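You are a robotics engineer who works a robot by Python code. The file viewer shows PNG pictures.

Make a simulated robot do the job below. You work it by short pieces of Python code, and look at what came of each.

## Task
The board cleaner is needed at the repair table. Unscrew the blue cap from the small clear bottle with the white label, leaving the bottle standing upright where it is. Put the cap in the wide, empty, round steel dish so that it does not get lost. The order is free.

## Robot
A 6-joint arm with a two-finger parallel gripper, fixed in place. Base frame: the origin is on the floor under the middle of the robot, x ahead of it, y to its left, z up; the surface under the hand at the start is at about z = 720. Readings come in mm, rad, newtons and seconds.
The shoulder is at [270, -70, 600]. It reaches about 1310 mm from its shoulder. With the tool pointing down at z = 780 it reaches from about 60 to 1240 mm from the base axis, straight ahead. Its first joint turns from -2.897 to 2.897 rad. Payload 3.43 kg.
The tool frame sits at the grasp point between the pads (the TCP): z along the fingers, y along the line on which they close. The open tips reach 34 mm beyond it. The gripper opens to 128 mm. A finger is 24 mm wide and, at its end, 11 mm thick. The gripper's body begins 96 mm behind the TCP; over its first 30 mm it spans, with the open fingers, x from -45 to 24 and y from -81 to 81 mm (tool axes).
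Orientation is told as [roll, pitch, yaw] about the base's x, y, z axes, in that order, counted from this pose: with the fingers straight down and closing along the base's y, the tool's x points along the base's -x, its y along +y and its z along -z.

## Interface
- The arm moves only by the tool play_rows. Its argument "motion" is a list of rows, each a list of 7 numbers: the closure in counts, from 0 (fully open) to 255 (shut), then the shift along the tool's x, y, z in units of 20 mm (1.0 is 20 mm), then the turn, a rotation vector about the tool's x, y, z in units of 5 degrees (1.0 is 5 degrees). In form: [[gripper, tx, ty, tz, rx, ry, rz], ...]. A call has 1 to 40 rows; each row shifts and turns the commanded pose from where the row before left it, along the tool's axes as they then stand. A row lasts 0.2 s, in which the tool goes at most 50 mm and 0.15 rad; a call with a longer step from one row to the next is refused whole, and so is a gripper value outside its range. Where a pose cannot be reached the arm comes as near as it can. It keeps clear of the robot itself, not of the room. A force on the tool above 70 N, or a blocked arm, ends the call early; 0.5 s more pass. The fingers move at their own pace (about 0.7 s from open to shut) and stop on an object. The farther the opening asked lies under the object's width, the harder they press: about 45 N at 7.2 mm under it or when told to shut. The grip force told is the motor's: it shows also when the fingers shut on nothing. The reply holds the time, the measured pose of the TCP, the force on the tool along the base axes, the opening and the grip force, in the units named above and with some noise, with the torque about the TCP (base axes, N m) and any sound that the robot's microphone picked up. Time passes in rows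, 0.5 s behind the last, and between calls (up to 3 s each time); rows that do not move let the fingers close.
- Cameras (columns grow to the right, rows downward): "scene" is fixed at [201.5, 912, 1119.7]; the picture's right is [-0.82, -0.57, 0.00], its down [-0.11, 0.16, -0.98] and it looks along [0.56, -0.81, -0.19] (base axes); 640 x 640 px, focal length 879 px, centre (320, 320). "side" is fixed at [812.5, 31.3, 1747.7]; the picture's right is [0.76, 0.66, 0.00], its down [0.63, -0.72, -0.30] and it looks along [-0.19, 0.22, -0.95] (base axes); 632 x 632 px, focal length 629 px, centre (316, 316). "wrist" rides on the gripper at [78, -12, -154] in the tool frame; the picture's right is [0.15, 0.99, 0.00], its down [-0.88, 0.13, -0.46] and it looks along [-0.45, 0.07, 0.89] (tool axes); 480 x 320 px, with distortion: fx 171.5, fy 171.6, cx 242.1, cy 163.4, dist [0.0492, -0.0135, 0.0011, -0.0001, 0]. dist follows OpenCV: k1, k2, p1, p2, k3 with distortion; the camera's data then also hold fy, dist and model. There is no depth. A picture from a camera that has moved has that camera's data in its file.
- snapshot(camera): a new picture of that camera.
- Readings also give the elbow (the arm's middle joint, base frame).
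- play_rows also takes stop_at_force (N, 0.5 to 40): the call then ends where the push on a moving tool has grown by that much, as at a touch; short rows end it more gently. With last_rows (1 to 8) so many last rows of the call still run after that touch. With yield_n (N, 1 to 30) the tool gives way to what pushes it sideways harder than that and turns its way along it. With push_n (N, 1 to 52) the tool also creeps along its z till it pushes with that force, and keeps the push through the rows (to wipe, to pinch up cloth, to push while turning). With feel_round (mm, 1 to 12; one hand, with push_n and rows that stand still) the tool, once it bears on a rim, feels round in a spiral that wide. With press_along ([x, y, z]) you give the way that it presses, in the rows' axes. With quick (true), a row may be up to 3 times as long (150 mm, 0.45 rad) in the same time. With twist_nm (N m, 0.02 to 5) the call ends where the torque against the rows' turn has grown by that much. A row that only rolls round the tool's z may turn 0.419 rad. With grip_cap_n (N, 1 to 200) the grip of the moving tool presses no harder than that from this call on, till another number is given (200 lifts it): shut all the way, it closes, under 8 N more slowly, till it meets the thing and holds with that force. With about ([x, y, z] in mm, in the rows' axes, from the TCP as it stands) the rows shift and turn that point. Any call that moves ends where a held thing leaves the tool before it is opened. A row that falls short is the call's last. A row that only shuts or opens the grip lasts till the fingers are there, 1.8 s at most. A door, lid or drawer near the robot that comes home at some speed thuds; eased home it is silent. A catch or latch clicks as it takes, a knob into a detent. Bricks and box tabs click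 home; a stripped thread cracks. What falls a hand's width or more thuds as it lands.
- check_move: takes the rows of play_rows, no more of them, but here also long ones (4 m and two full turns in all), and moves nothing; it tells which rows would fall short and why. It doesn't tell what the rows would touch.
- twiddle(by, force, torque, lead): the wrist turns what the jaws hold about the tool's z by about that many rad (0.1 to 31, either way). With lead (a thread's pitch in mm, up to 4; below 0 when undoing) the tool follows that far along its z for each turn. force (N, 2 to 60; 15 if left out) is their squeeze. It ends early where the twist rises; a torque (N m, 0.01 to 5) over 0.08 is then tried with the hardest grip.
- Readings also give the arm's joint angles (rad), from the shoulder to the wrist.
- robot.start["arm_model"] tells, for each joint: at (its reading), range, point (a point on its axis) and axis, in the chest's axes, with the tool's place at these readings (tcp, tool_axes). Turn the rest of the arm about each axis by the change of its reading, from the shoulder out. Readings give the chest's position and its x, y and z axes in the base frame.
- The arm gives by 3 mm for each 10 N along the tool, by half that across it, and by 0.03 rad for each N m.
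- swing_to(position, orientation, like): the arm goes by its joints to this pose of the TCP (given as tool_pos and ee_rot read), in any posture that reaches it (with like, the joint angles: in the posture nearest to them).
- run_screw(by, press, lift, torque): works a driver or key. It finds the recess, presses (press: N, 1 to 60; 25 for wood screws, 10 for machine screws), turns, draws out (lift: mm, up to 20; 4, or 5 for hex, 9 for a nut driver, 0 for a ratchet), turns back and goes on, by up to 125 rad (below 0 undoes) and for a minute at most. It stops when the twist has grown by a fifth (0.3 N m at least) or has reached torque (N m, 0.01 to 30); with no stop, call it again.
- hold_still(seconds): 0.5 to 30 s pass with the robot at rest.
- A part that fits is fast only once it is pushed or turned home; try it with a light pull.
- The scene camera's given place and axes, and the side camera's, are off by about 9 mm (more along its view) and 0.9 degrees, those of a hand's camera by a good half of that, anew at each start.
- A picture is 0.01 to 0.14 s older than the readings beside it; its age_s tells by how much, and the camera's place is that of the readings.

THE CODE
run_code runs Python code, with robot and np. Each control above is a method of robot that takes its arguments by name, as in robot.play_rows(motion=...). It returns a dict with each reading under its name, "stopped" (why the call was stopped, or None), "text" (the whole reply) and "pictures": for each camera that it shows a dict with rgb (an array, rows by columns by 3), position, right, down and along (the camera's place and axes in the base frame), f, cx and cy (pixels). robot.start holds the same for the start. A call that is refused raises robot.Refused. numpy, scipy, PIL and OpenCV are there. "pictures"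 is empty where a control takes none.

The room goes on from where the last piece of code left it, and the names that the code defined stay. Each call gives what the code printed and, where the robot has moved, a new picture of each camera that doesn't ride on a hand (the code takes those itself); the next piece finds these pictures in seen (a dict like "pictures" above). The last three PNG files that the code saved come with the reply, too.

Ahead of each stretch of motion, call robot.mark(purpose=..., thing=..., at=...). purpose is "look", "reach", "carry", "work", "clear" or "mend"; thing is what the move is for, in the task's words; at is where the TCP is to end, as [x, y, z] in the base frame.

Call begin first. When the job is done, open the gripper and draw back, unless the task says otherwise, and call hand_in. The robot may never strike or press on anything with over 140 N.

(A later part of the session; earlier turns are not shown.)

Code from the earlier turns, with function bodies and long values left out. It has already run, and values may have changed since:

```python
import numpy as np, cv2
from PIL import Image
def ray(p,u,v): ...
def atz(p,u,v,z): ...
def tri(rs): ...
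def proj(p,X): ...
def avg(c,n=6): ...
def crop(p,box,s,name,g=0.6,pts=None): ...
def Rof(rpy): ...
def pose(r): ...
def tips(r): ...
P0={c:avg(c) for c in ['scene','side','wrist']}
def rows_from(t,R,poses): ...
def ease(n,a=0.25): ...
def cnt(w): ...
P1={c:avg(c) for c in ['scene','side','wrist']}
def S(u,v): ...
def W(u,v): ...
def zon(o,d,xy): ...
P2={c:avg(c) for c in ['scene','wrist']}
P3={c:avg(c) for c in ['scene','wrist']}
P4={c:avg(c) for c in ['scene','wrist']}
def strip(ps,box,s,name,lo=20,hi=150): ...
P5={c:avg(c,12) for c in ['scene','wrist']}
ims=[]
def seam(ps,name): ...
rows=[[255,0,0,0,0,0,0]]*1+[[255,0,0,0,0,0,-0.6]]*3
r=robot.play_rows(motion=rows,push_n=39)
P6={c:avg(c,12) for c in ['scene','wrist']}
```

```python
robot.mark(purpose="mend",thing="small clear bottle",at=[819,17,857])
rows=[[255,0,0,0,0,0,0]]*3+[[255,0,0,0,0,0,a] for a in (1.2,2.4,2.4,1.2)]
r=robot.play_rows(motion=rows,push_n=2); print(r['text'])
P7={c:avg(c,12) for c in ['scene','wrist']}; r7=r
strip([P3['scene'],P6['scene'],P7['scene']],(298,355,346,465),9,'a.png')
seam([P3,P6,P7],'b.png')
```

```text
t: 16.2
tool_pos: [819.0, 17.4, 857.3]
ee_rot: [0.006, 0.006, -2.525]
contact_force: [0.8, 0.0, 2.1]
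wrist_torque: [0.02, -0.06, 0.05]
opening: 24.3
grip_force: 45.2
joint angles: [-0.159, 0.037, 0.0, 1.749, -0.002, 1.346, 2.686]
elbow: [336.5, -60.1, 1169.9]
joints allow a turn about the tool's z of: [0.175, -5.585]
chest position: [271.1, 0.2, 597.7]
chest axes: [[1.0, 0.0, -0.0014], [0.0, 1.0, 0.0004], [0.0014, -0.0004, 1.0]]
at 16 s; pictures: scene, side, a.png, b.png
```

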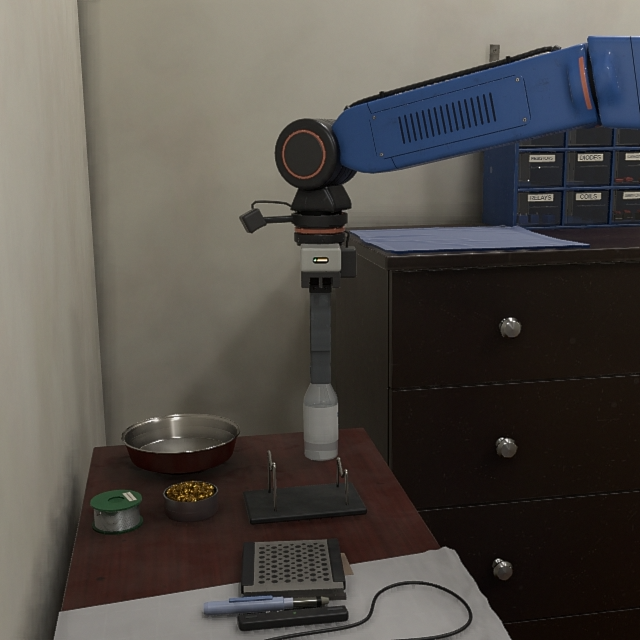

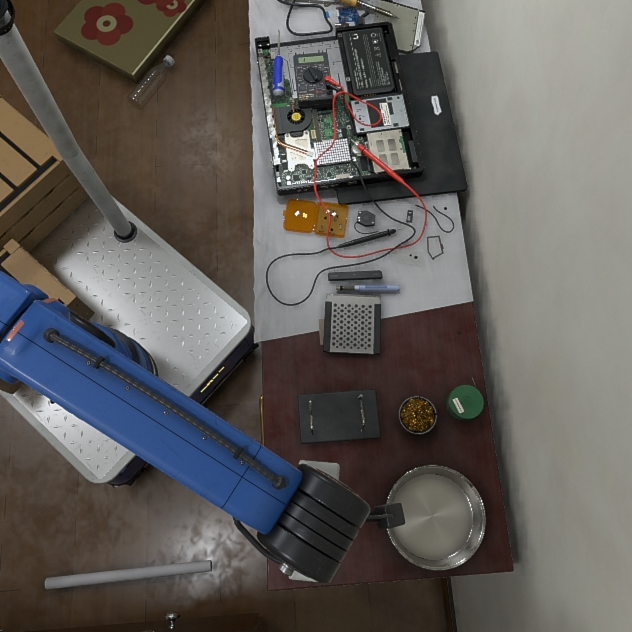

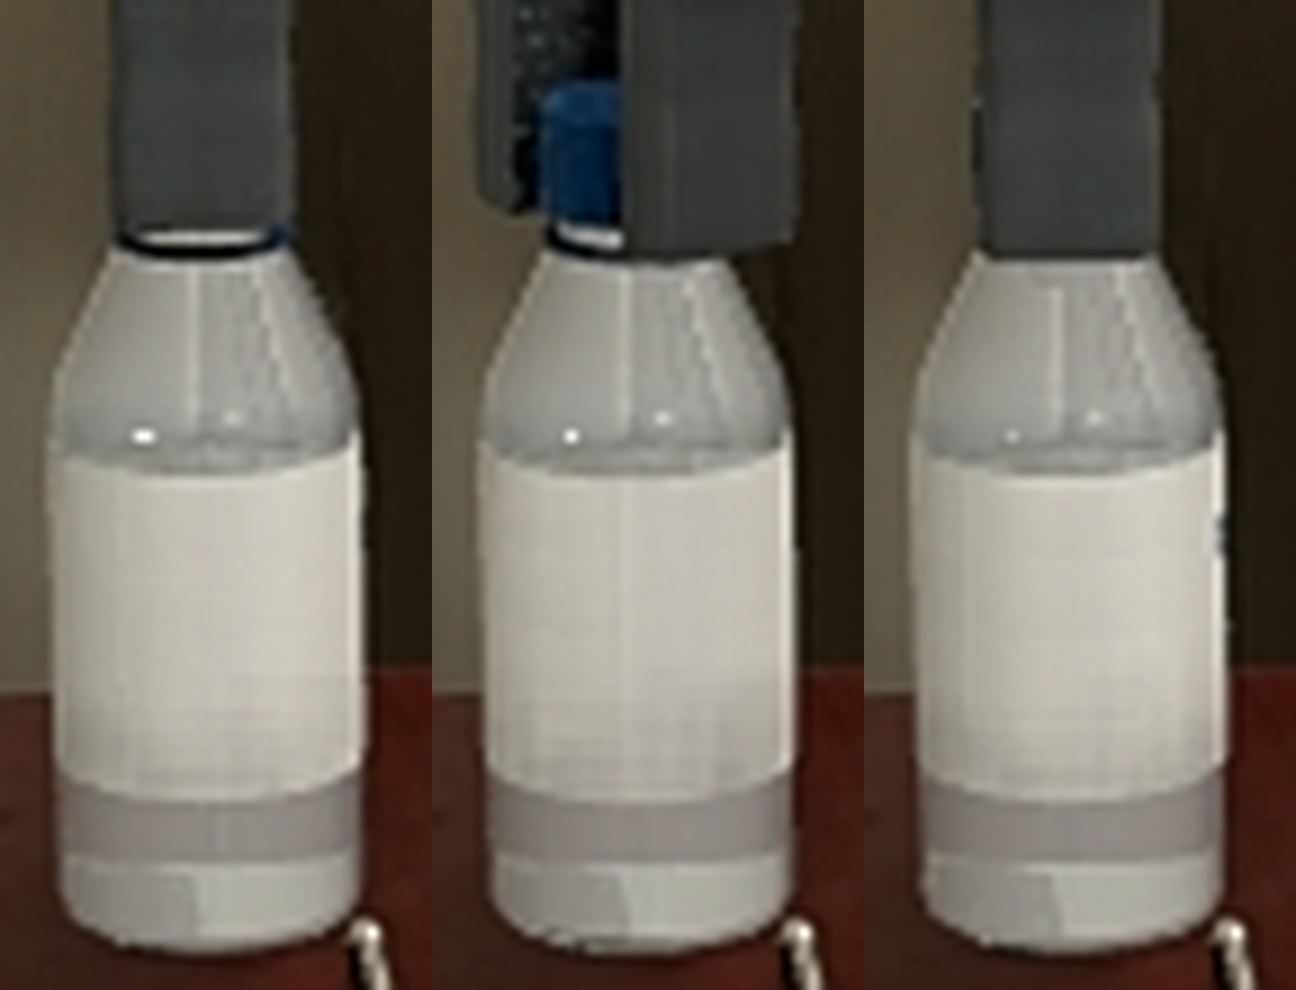

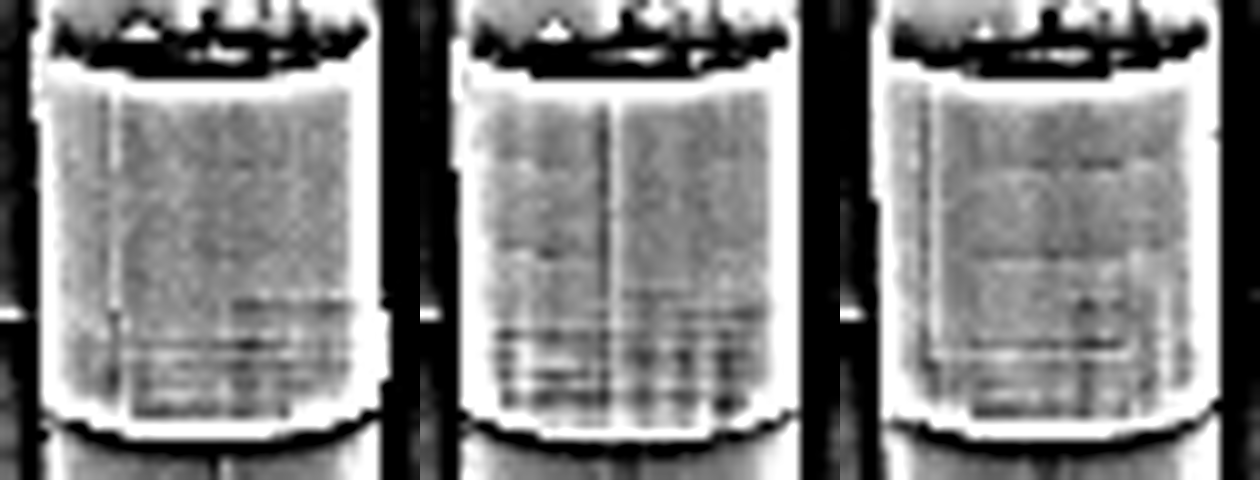

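```python
robot.mark(purpose="reach",thing="top of the blue cap",at=[819,17,877])
rows=[[193,0,0,0,0,0,0],[193,0.01,0,-0.4,0,0,0],[193,0.01,0,-0.5,0,0,0],[193,0,0,-0.15,0,0,0],[193,0,0,0,0,0,0],[221,0,0,0,0,0,0]]
r=robot.play_rows(motion=rows); print(r['text'])
P8={c:avg(c,8) for c in ['scene','wrist']}; r8=r
strip([P1['scene'],P7['scene'],P8['scene']],(298,345,346,465),9,'a.png',0,140)
crop(P8['wrist'],(190,90,310,190),8,'b.png',0.7)
```

```text
t: 18.5
tool_pos: [819.9, 18.4, 877.8]
ee_rot: [0.004, 0.005, -2.525]
contact_force: [0.4, 0.1, 0.0]
mean force: [-0.12, -0.12, -0.18]
wrist_torque: [-0.01, 0.02, -0.03]
opening: 17.3
grip_force: 0.0
joint angles: [-0.161, 0.035, 0.0, 1.709, -0.002, 1.393, 2.684]
elbow: [331.6, -58.5, 1172.6]
joints allow a turn about the tool's z of: [0.175, -5.585]
chest position: [271.2, 0.2, 597.7]
chest axes: [[1.0, 0.0, -0.0016], [0.0, 1.0, 0.0005], [0.0016, -0.0005, 1.0]]
at 19 s; pictures: scene, side, a.png, b.png
```

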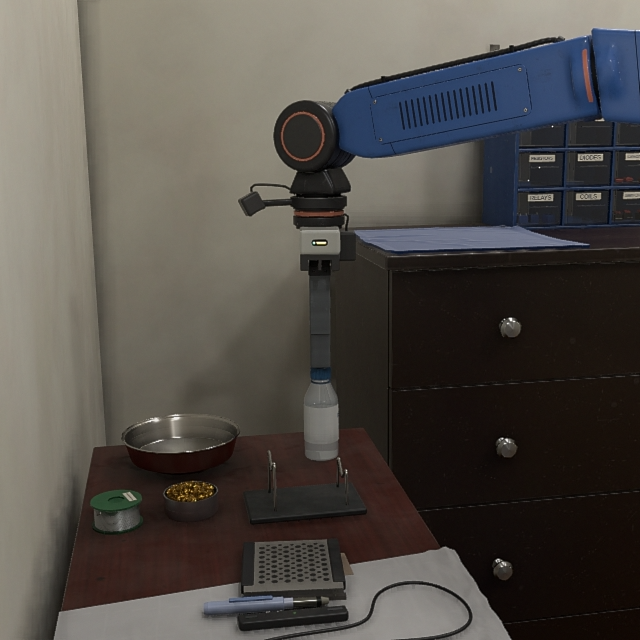

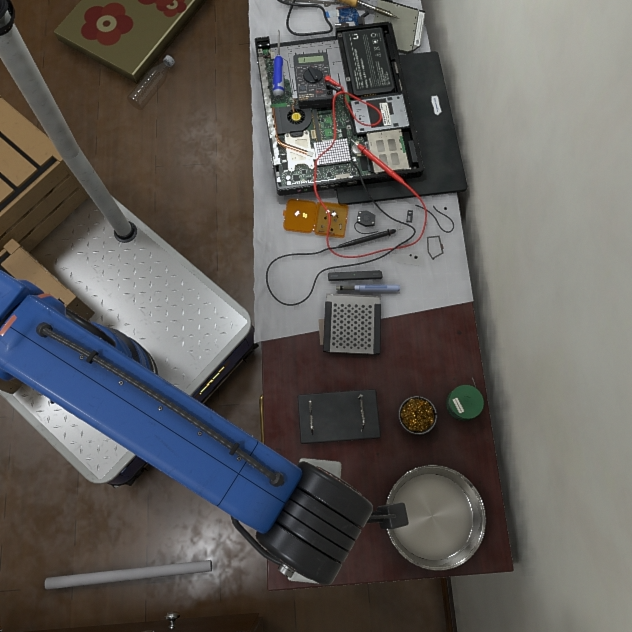

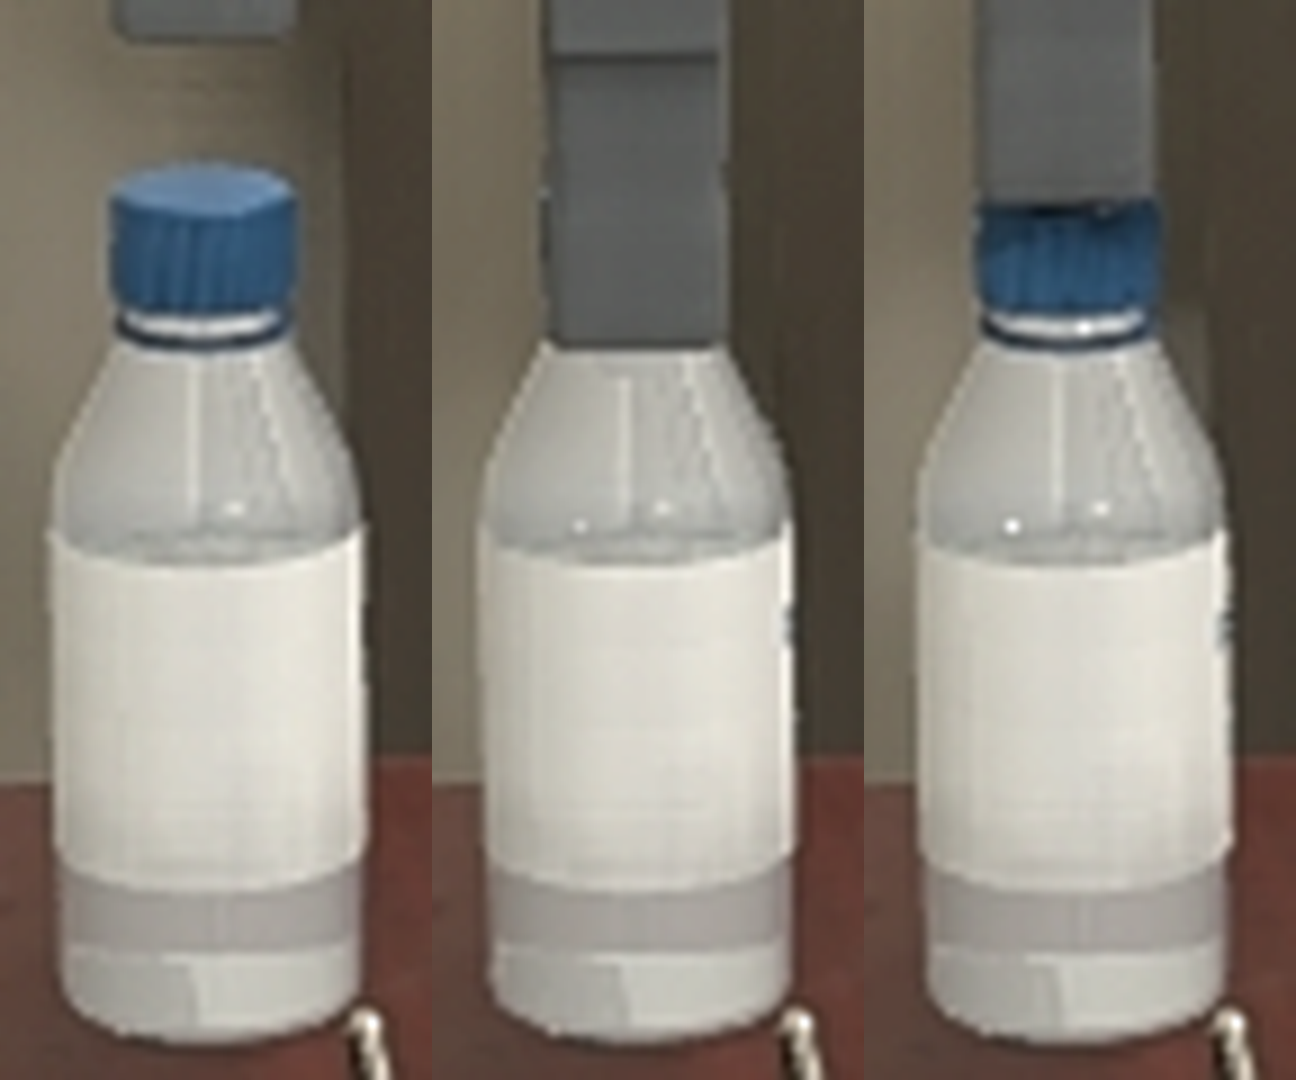

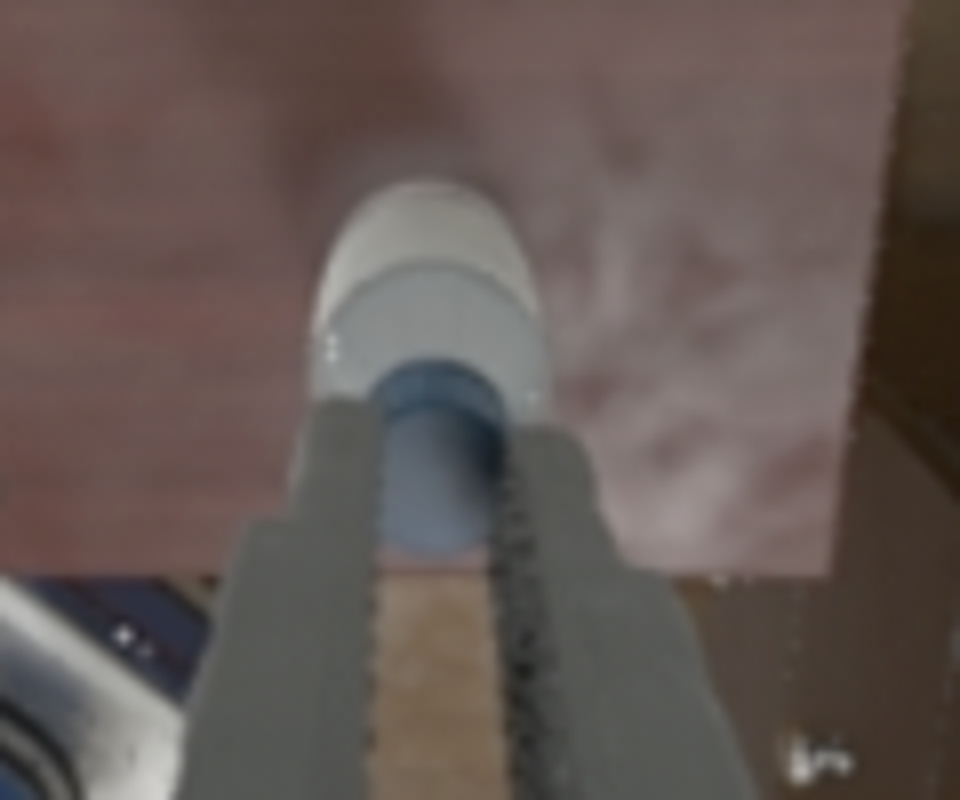

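```python
robot.mark(purpose="work",thing="blue cap",at=[819,17,873])
rows=[[221,0,0,d/20,0,0,0] for d in (3,3,4,4,4)]+[[221,0,0,0,0,0,0]]*2
r=robot.play_rows(motion=rows); print(r['text'])
P9={c:avg(c,8) for c in ['scene','wrist']}; r9=r
strip([P8['scene'],P9['scene']],(298,345,346,465),9,'a.png',0,140)
```

```text
t: 20.0
tool_pos: [818.9, 16.5, 874.8]
ee_rot: [0.003, 0.008, -2.527]
contact_force: [-0.8, -0.5, 36.2]
mean force: [-0.54, -0.81, 36.34]
wrist_torque: [0.01, 0.1, 0.01]
opening: 17.5
grip_force: 0.1
joint angles: [-0.159, 0.037, 0.0, 1.716, 0.0, 1.381, 2.684]
elbow: [334.7, -60.6, 1171.0]
joints allow a turn about the tool's z of: [0.175, -5.585]
chest position: [270.1, -1.0, 598.7]
chest axes: [[1.0, 0.0, -0.0004], [0.0, 1.0, 0.0006], [0.0004, -0.0006, 1.0]]
at 20 s; pictures: scene, side, a.png
```

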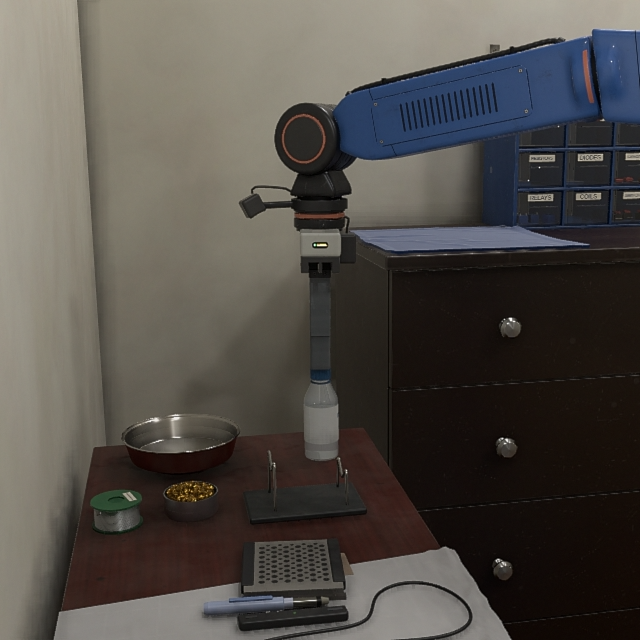

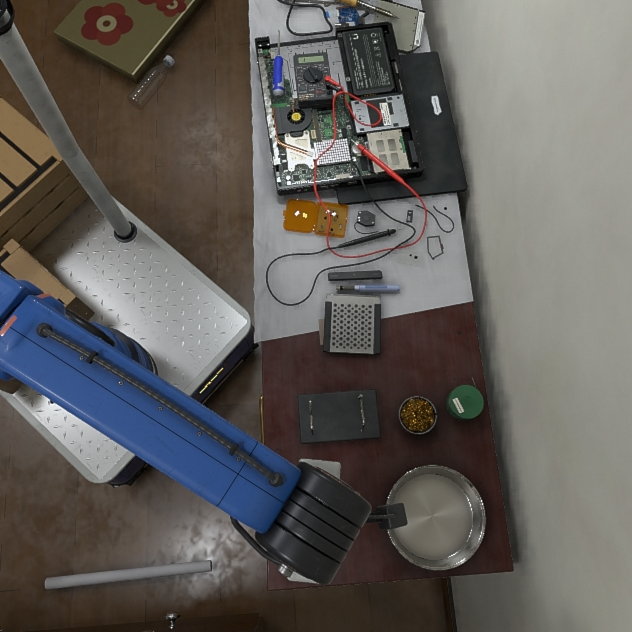

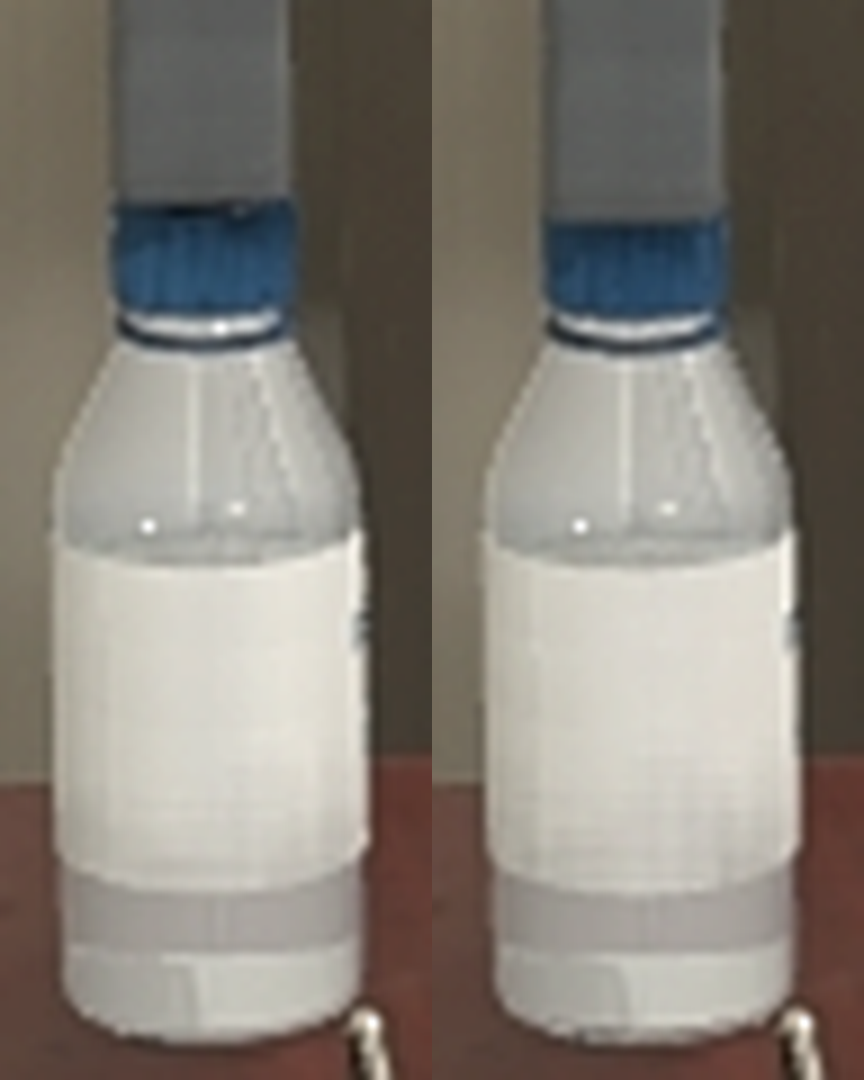

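```python
r=robot.play_rows(motion=[[221,0,0,d/20,0,0,0] for d in (3.5,3.5,2)]); print(r['text'])
f=r['contact_force'][2]; k=(f-36.3)/9
d=float(np.clip((66.0-f)/max(k,2.4),0,4)); print(k,d)
if r['stopped'] is None:
    r=robot.play_rows(motion=[[221,0,0,d/40,0,0,0]]*2+[[221,0,0,0,0,0,0]]+[[221,0,0,0,0,0,-0.8]]*4); print(r['text'])
P10={c:avg(c,12) for c in ['scene','wrist']}; r10=r
strip([P9['scene'],P10['scene']],(298,345,346,465),9,'a.png',0,140)
seam([P3,P9,P10],'b.png')
```

```text
t: 20.8
tool_pos: [817.9, 16.3, 874.6]
ee_rot: [0.006, 0.012, -2.526]
contact_force: [-0.4, -0.6, 58.0]
wrist_torque: [0.03, 0.19, 0.0]
opening: 17.5
grip_force: 0.1
joint angles: [-0.157, 0.035, 0.0, 1.719, 0.0, 1.375, 2.683]
elbow: [334.4, -59.8, 1169.9]
joints allow a turn about the tool's z of: [0.175, -5.585]
chest position: [269.7, -1.0, 598.9]
chest axes: [[1.0, 0.0, 0.0003], [0.0, 1.0, 0.0006], [-0.0003, -0.0006, 1.0]]
2.4111111111111114 3.317972350230414
t: 22.7
tool_pos: [818.0, 16.5, 874.7]
ee_rot: [0.006, 0.01, -2.254]
contact_force: [0.7, -0.6, 67.6]
wrist_torque: [-0.02, 0.17, -0.32]
opening: 17.5
grip_force: 0.1
joint angles: [-0.157, 0.037, 0.0, 1.717, 0.002, 1.379, 2.41]
elbow: [335.5, -59.4, 1169.3]
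joints allow a turn about the tool's z of: [0.524, -5.411]
chest position: [269.6, -1.0, 599.0]
chest axes: [[1.0, -0.0001, 0.0005], [0.0001, 1.0, 0.0007], [-0.0005, -0.0007, 1.0]]
at 23 s; pictures: scene, side, a.png, b.png
```

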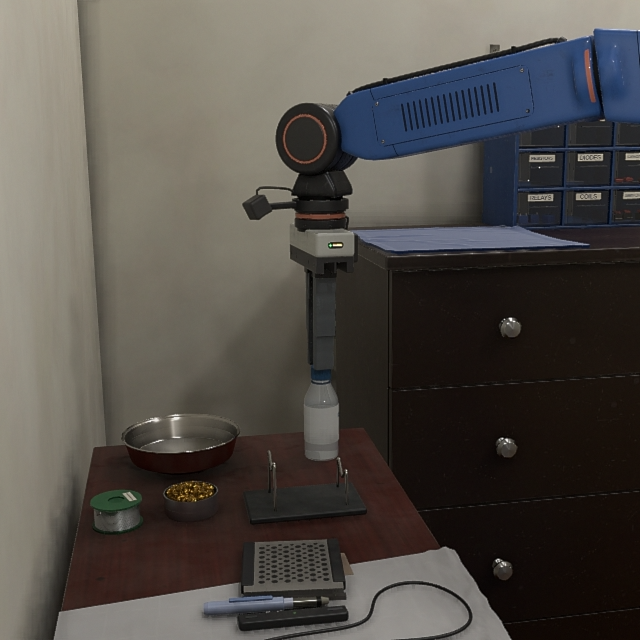

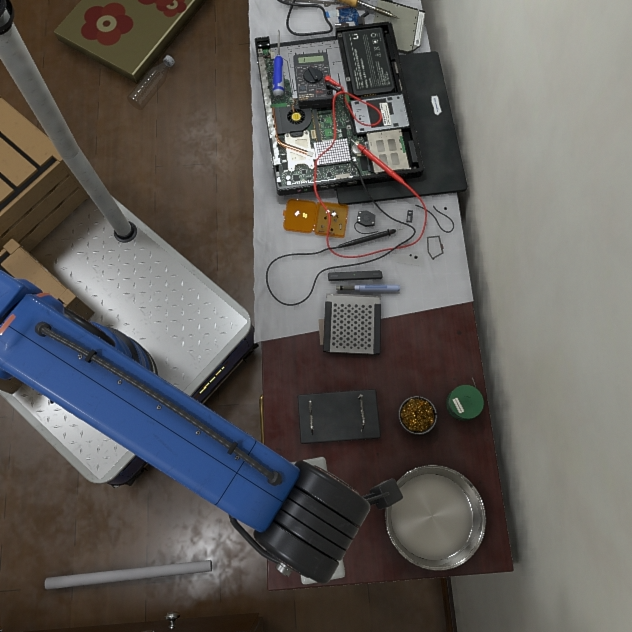

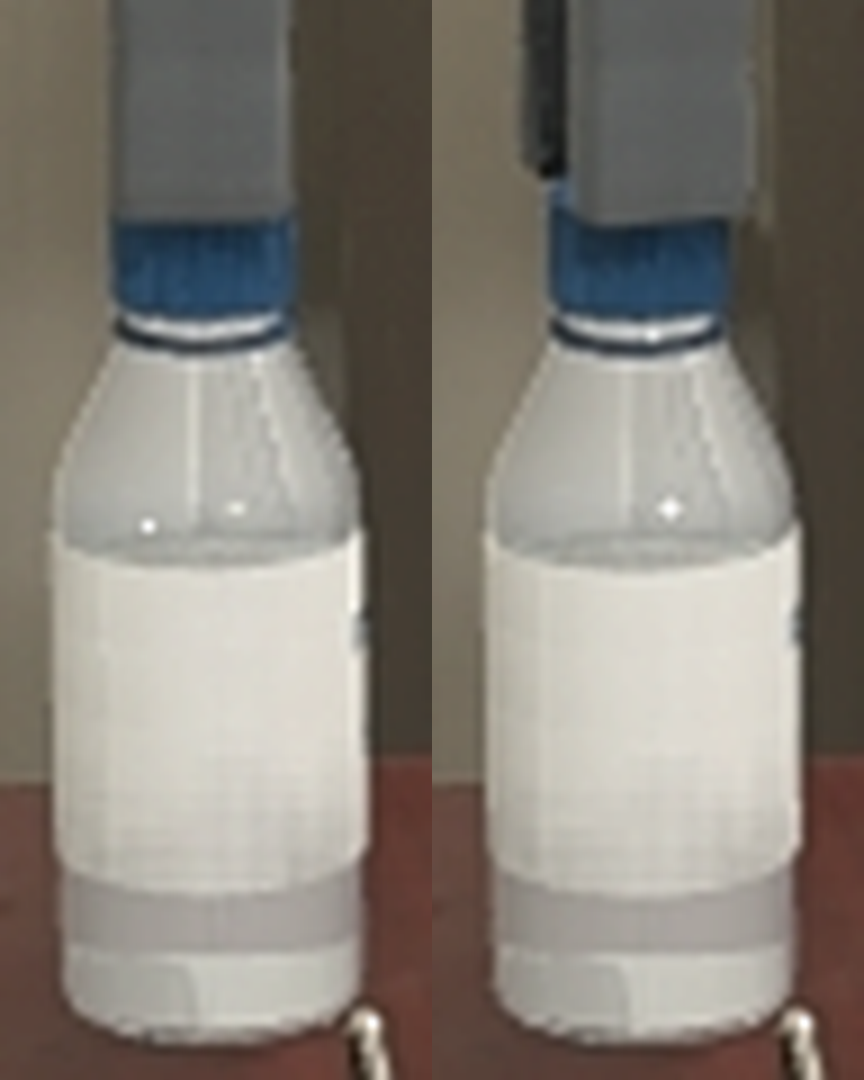

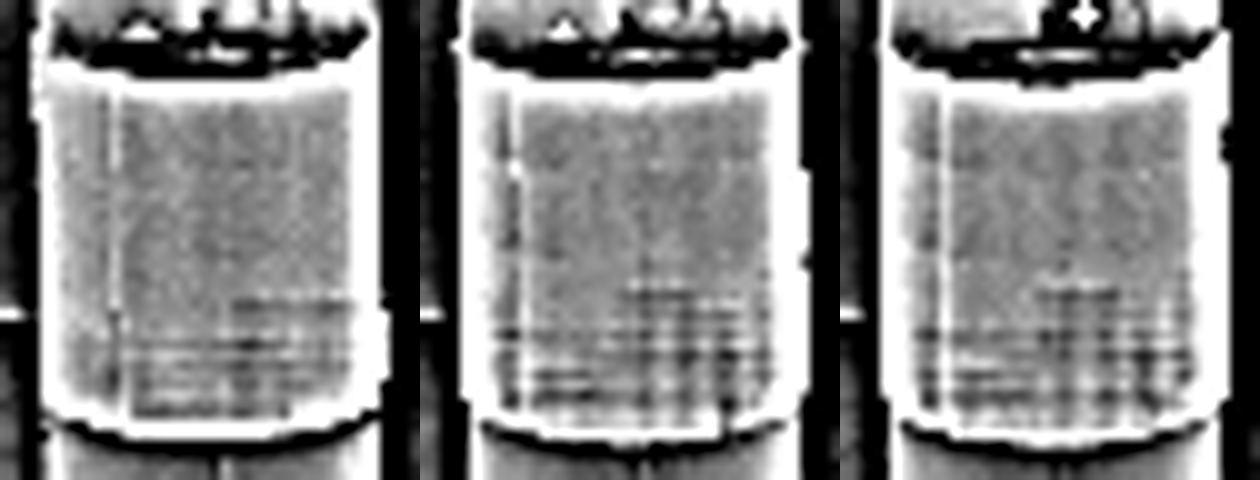

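```python
r=robot.play_rows(motion=[[221,0,0,-0.005,0,0,-1.1]]*4); print(r['text'])
P11={c:avg(c,12) for c in ['scene','wrist']}; r11=r
def ribs(ps,name):
    ims=[]
    for p in ps:
        g=p['scene']['rgb'].astype(float).mean(2)[364:386,308:334]
        h=g-cv2.GaussianBlur(g,(9,1),1.5)
        ims.append(cv2.resize(np.clip(128+h*25,0,255).astype(np.uint8),None,fx=20,fy=10,interpolation=cv2.INTER_CUBIC))
    Image.fromarray(np.vstack(ims)).save(name)
ribs([P1,P8,P9,P10,P11],'a.png')
seam([P9,P10,P11],'b.png')
```

```text
t: 23.8
tool_pos: [817.9, 16.7, 875.0]
ee_rot: [0.009, 0.007, -1.864]
contact_force: [1.4, -0.3, 65.2]
wrist_torque: [-0.05, 0.2, -0.09]
opening: 17.5
grip_force: 0.0
joint angles: [-0.157, 0.035, 0.0, 1.717, 0.002, 1.377, 2.019]
elbow: [333.0, -59.2, 1171.3]
joints allow a turn about the tool's z of: [0.873, -4.887]
chest position: [269.6, -0.9, 599.0]
chest axes: [[1.0, 0.0, 0.0005], [0.0, 1.0, 0.0006], [-0.0005, -0.0006, 1.0]]
at 24 s; pictures: scene, side, a.png, b.png
```

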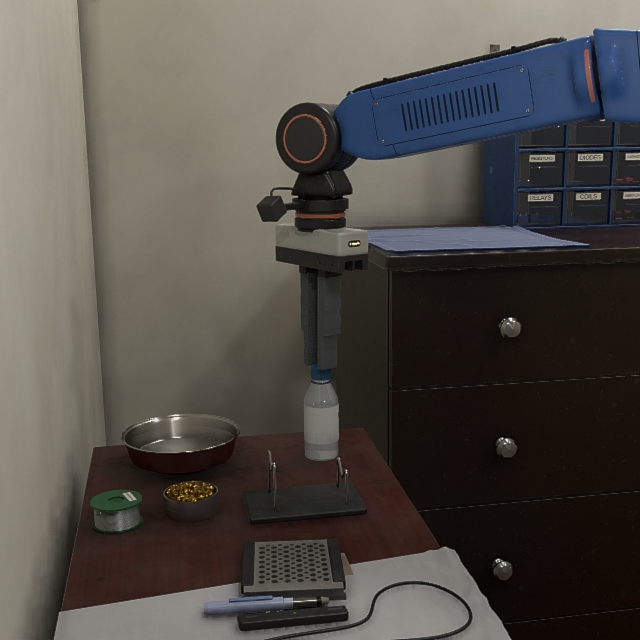

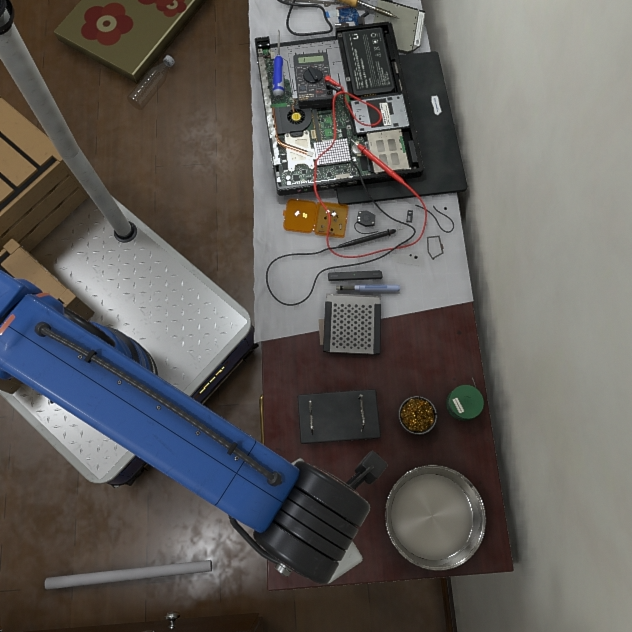

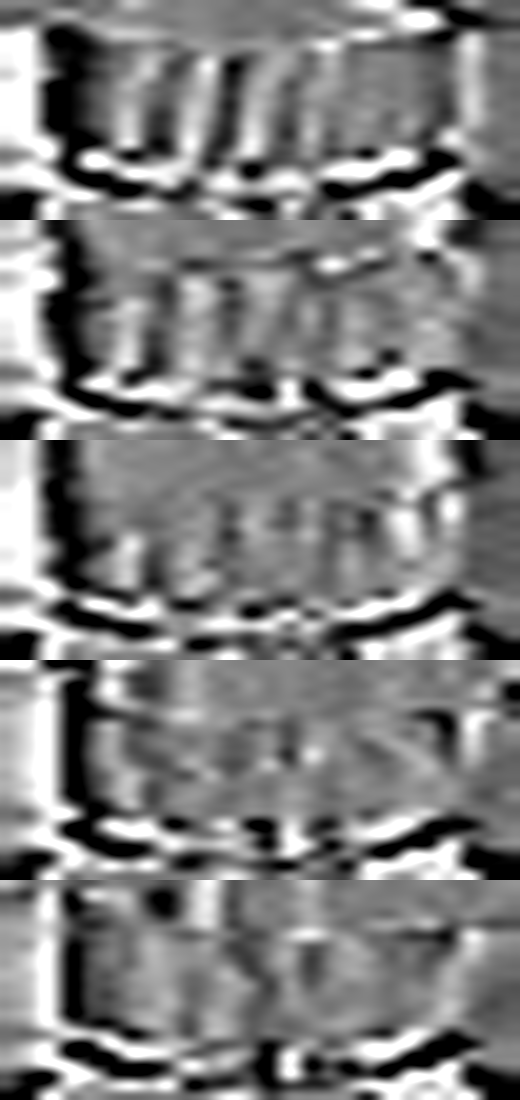

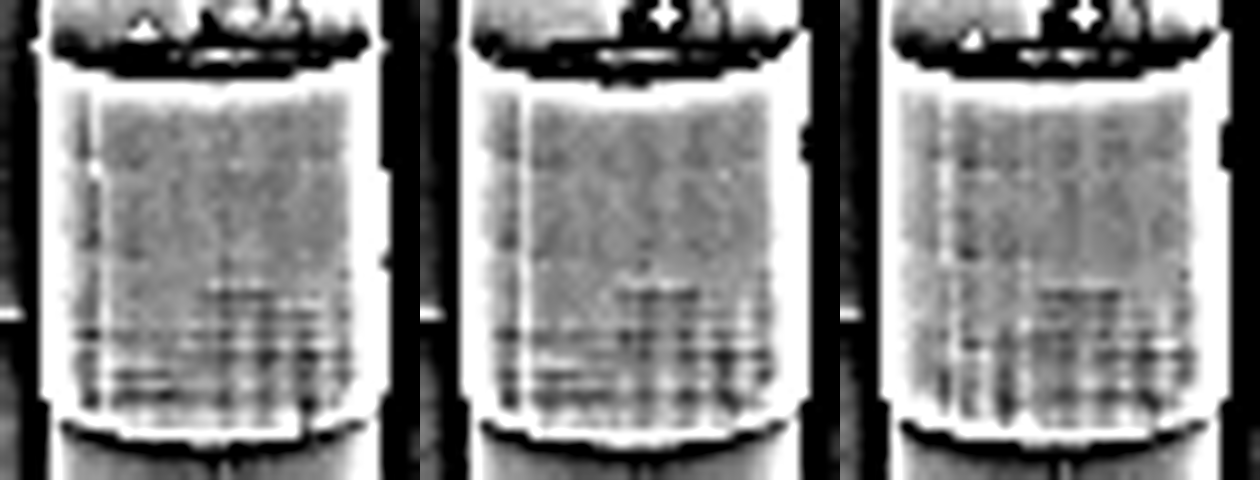

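```python
robot.mark(purpose="reach",thing="blue cap",at=[819,17,862])
rows=[[221,0,0,-d/20,0,0,0] for d in (6,9,9,6)]+[[181,0,0,0,0,0,0]]+[[181,0,0,d/20,0,0,a] for d,a in ((0,1.3),(2,1.6),(4,1.6),(4,1.6),(4,1.6),(2,1.3))]
r=robot.play_rows(motion=rows); print(r['text'])
P12={c:avg(c,8) for c in ['scene','wrist']}; r12=r
strip([P2['scene'],P8['scene'],P12['scene']],(298,345,346,465),9,'a.png',0,140)
strip([P2['wrist'],P3['wrist'],P12['wrist']],(218,105,270,175),9,'b.png',20,190)
```

```text
t: 26.6
tool_pos: [818.5, 17.6, 861.5]
ee_rot: [-0.001, -0.002, -2.649]
contact_force: [0.2, 1.2, 0.0]
wrist_torque: [0.02, 0.03, 0.0]
opening: 37.2
grip_force: 0.1
joint angles: [-0.159, 0.04, 0.0, 1.735, 0.0, 1.367, 2.808]
elbow: [336.3, -60.6, 1167.4]
joints allow a turn about the tool's z of: [0.175, -5.76]
chest position: [270.3, 0.3, 598.2]
chest axes: [[1.0, 0.0, -0.0016], [0.0, 1.0, 0.0005], [0.0016, -0.0005, 1.0]]
at 27 s; pictures: scene, side, a.png, b.png
```

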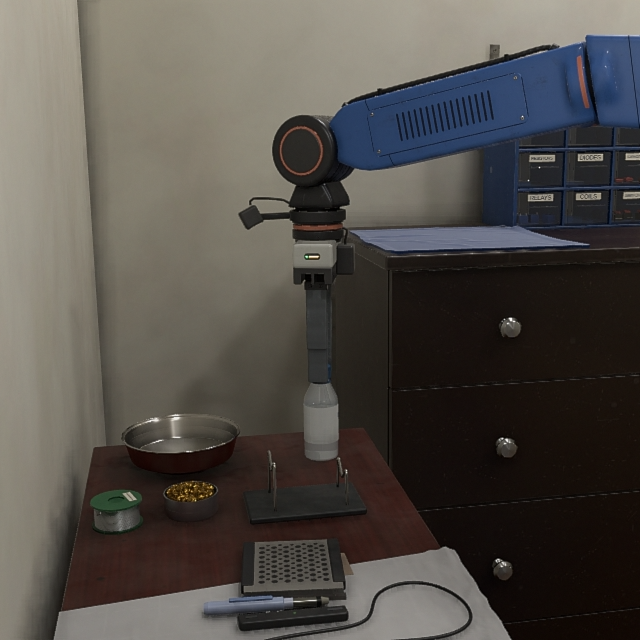

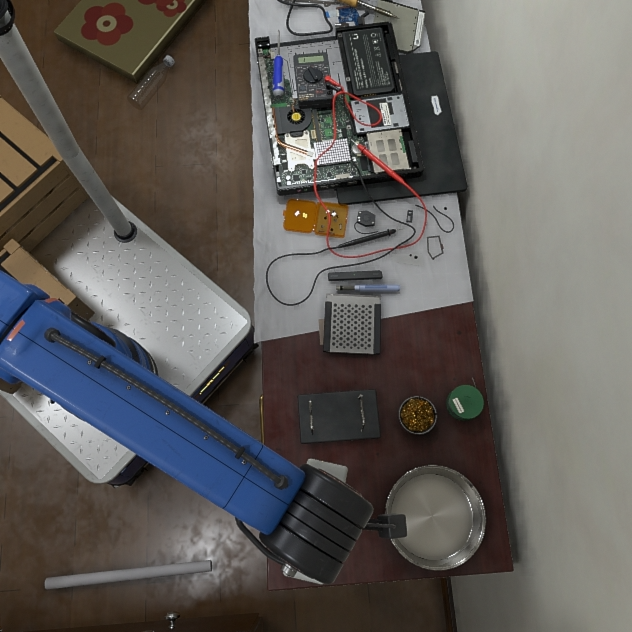

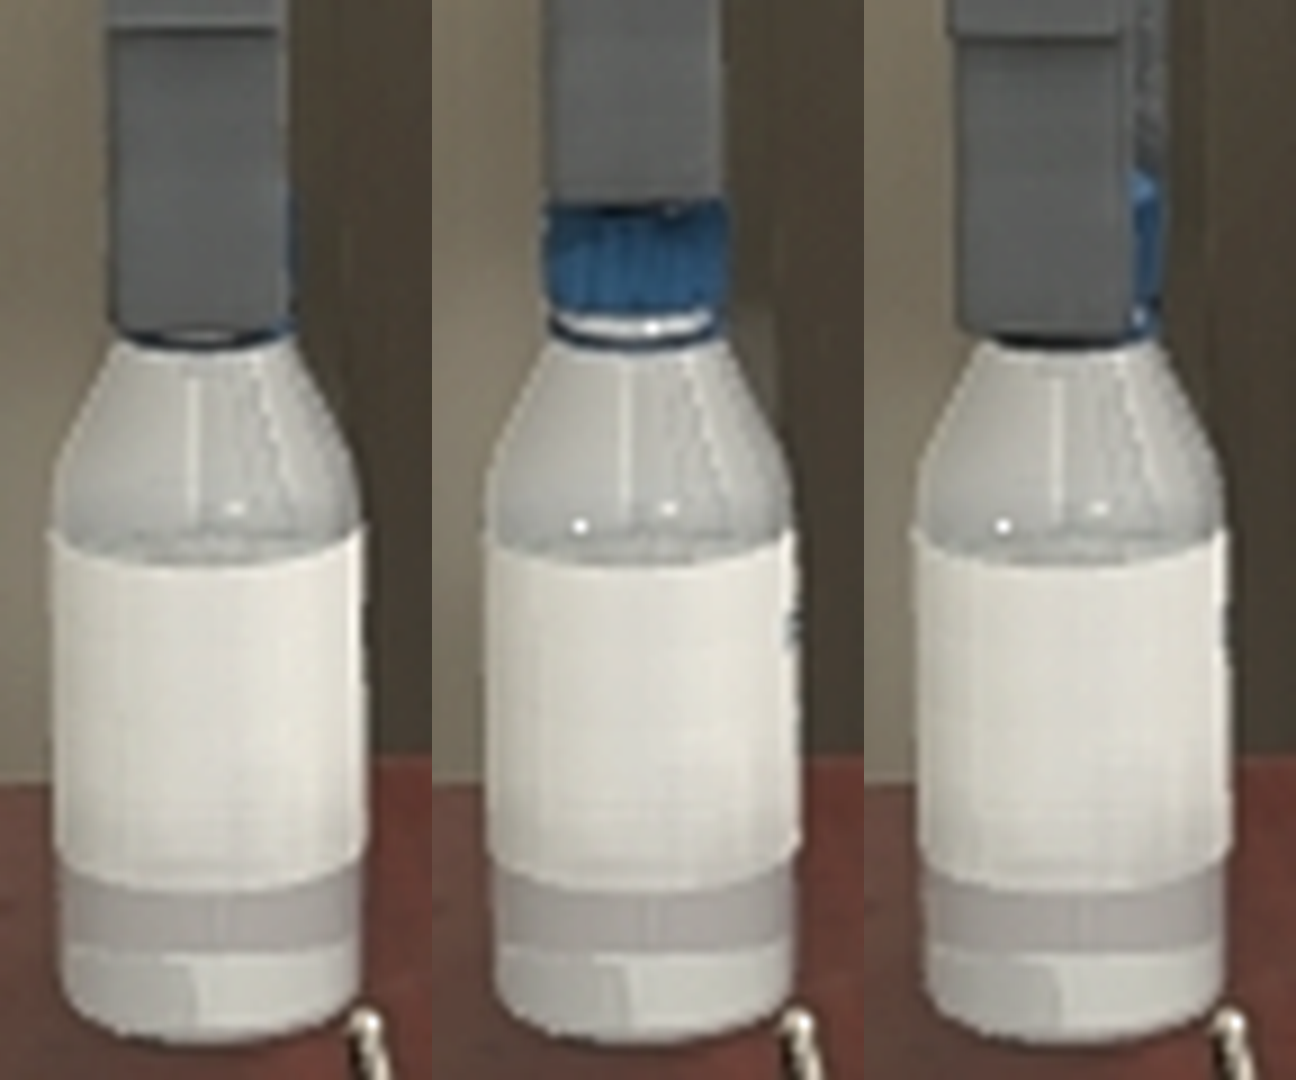

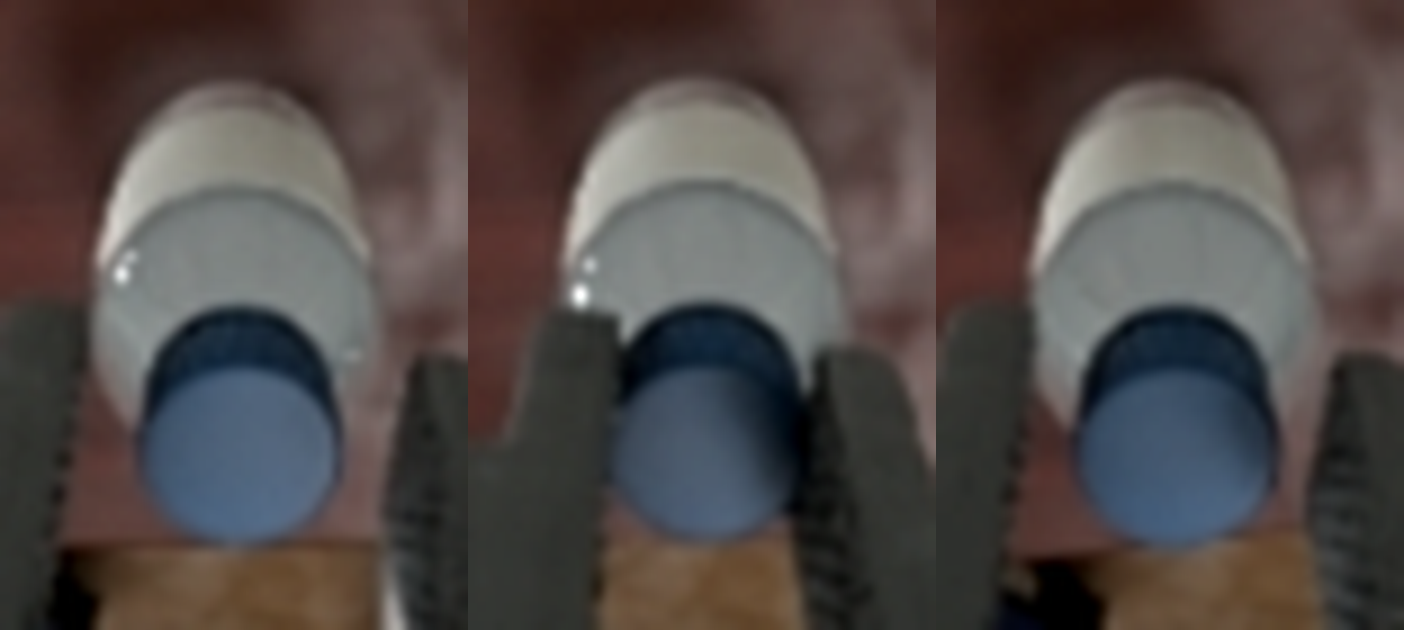

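```python
robot.mark(purpose="work",thing="blue cap",at=[819,17,865])
r=robot.play_rows(motion=[[195,-0.02,0.01,-0.02,0,0,0],[255,0,0,0,0,0,0]]); print(r['text'])
ang=np.diff(np.r_[0,ease(22,0.15)])*5.68/np.radians(5)
rows=[[255,0,0,0,0,0,0]]*3+[[255,0,0,0,0,0,-float(a)] for a in ang]
print(robot.check_move(motion=rows)['text'])
r=robot.play_rows(motion=rows,push_n=20); print(r['text'])
P13={c:avg(c,10) for c in ['scene','wrist']}; r13=r
strip([P1['scene'],P12['scene'],P13['scene']],(298,345,346,465),9,'a.png',0,140)
strip([P3['wrist'],P12['wrist'],P13['wrist']],(218,105,270,175),9,'b.png',20,190)
seam([P3,P12,P13],'c.png')
```

```text
t: 27.5
tool_pos: [819.2, 17.2, 859.8]
ee_rot: [-0.004, -0.002, -2.641]
contact_force: [-0.3, 0.3, -0.3]
wrist_torque: [-0.04, -0.01, 0.0]
opening: 24.4
grip_force: 44.3
joint angles: [-0.157, 0.042, 0.0, 1.733, 0.002, 1.368, 2.8]
elbow: [336.9, -61.7, 1168.1]
joints allow a turn about the tool's z of: [0.175, -5.76]
chest position: [270.4, 0.3, 598.2]
chest axes: [[1.0, 0.0, -0.0016], [0.0, 1.0, 0.0005], [0.0016, -0.0005, 1.0]]
every row is in reach
t: 33.2
tool_pos: [819.2, 17.3, 863.1]
ee_rot: [0.001, -0.003, 3.031]
contact_force: [-2.4, 0.0, 18.9]
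wrist_torque: [0.0, 0.18, -0.05]
opening: 24.4
grip_force: 45.4
joint angles: [-0.159, 0.042, 0.0, 1.731, -0.002, 1.37, -2.873]
elbow: [336.9, -61.7, 1168.1]
joints allow a turn about the tool's z of: [5.76, 0.0]
chest position: [270.0, 0.3, 598.4]
chest axes: [[1.0, 0.0, -0.0009], [0.0, 1.0, 0.0005], [0.0009, -0.0005, 1.0]]
at 33 s; pictures: scene, side, a.png, b.png, c.png
```

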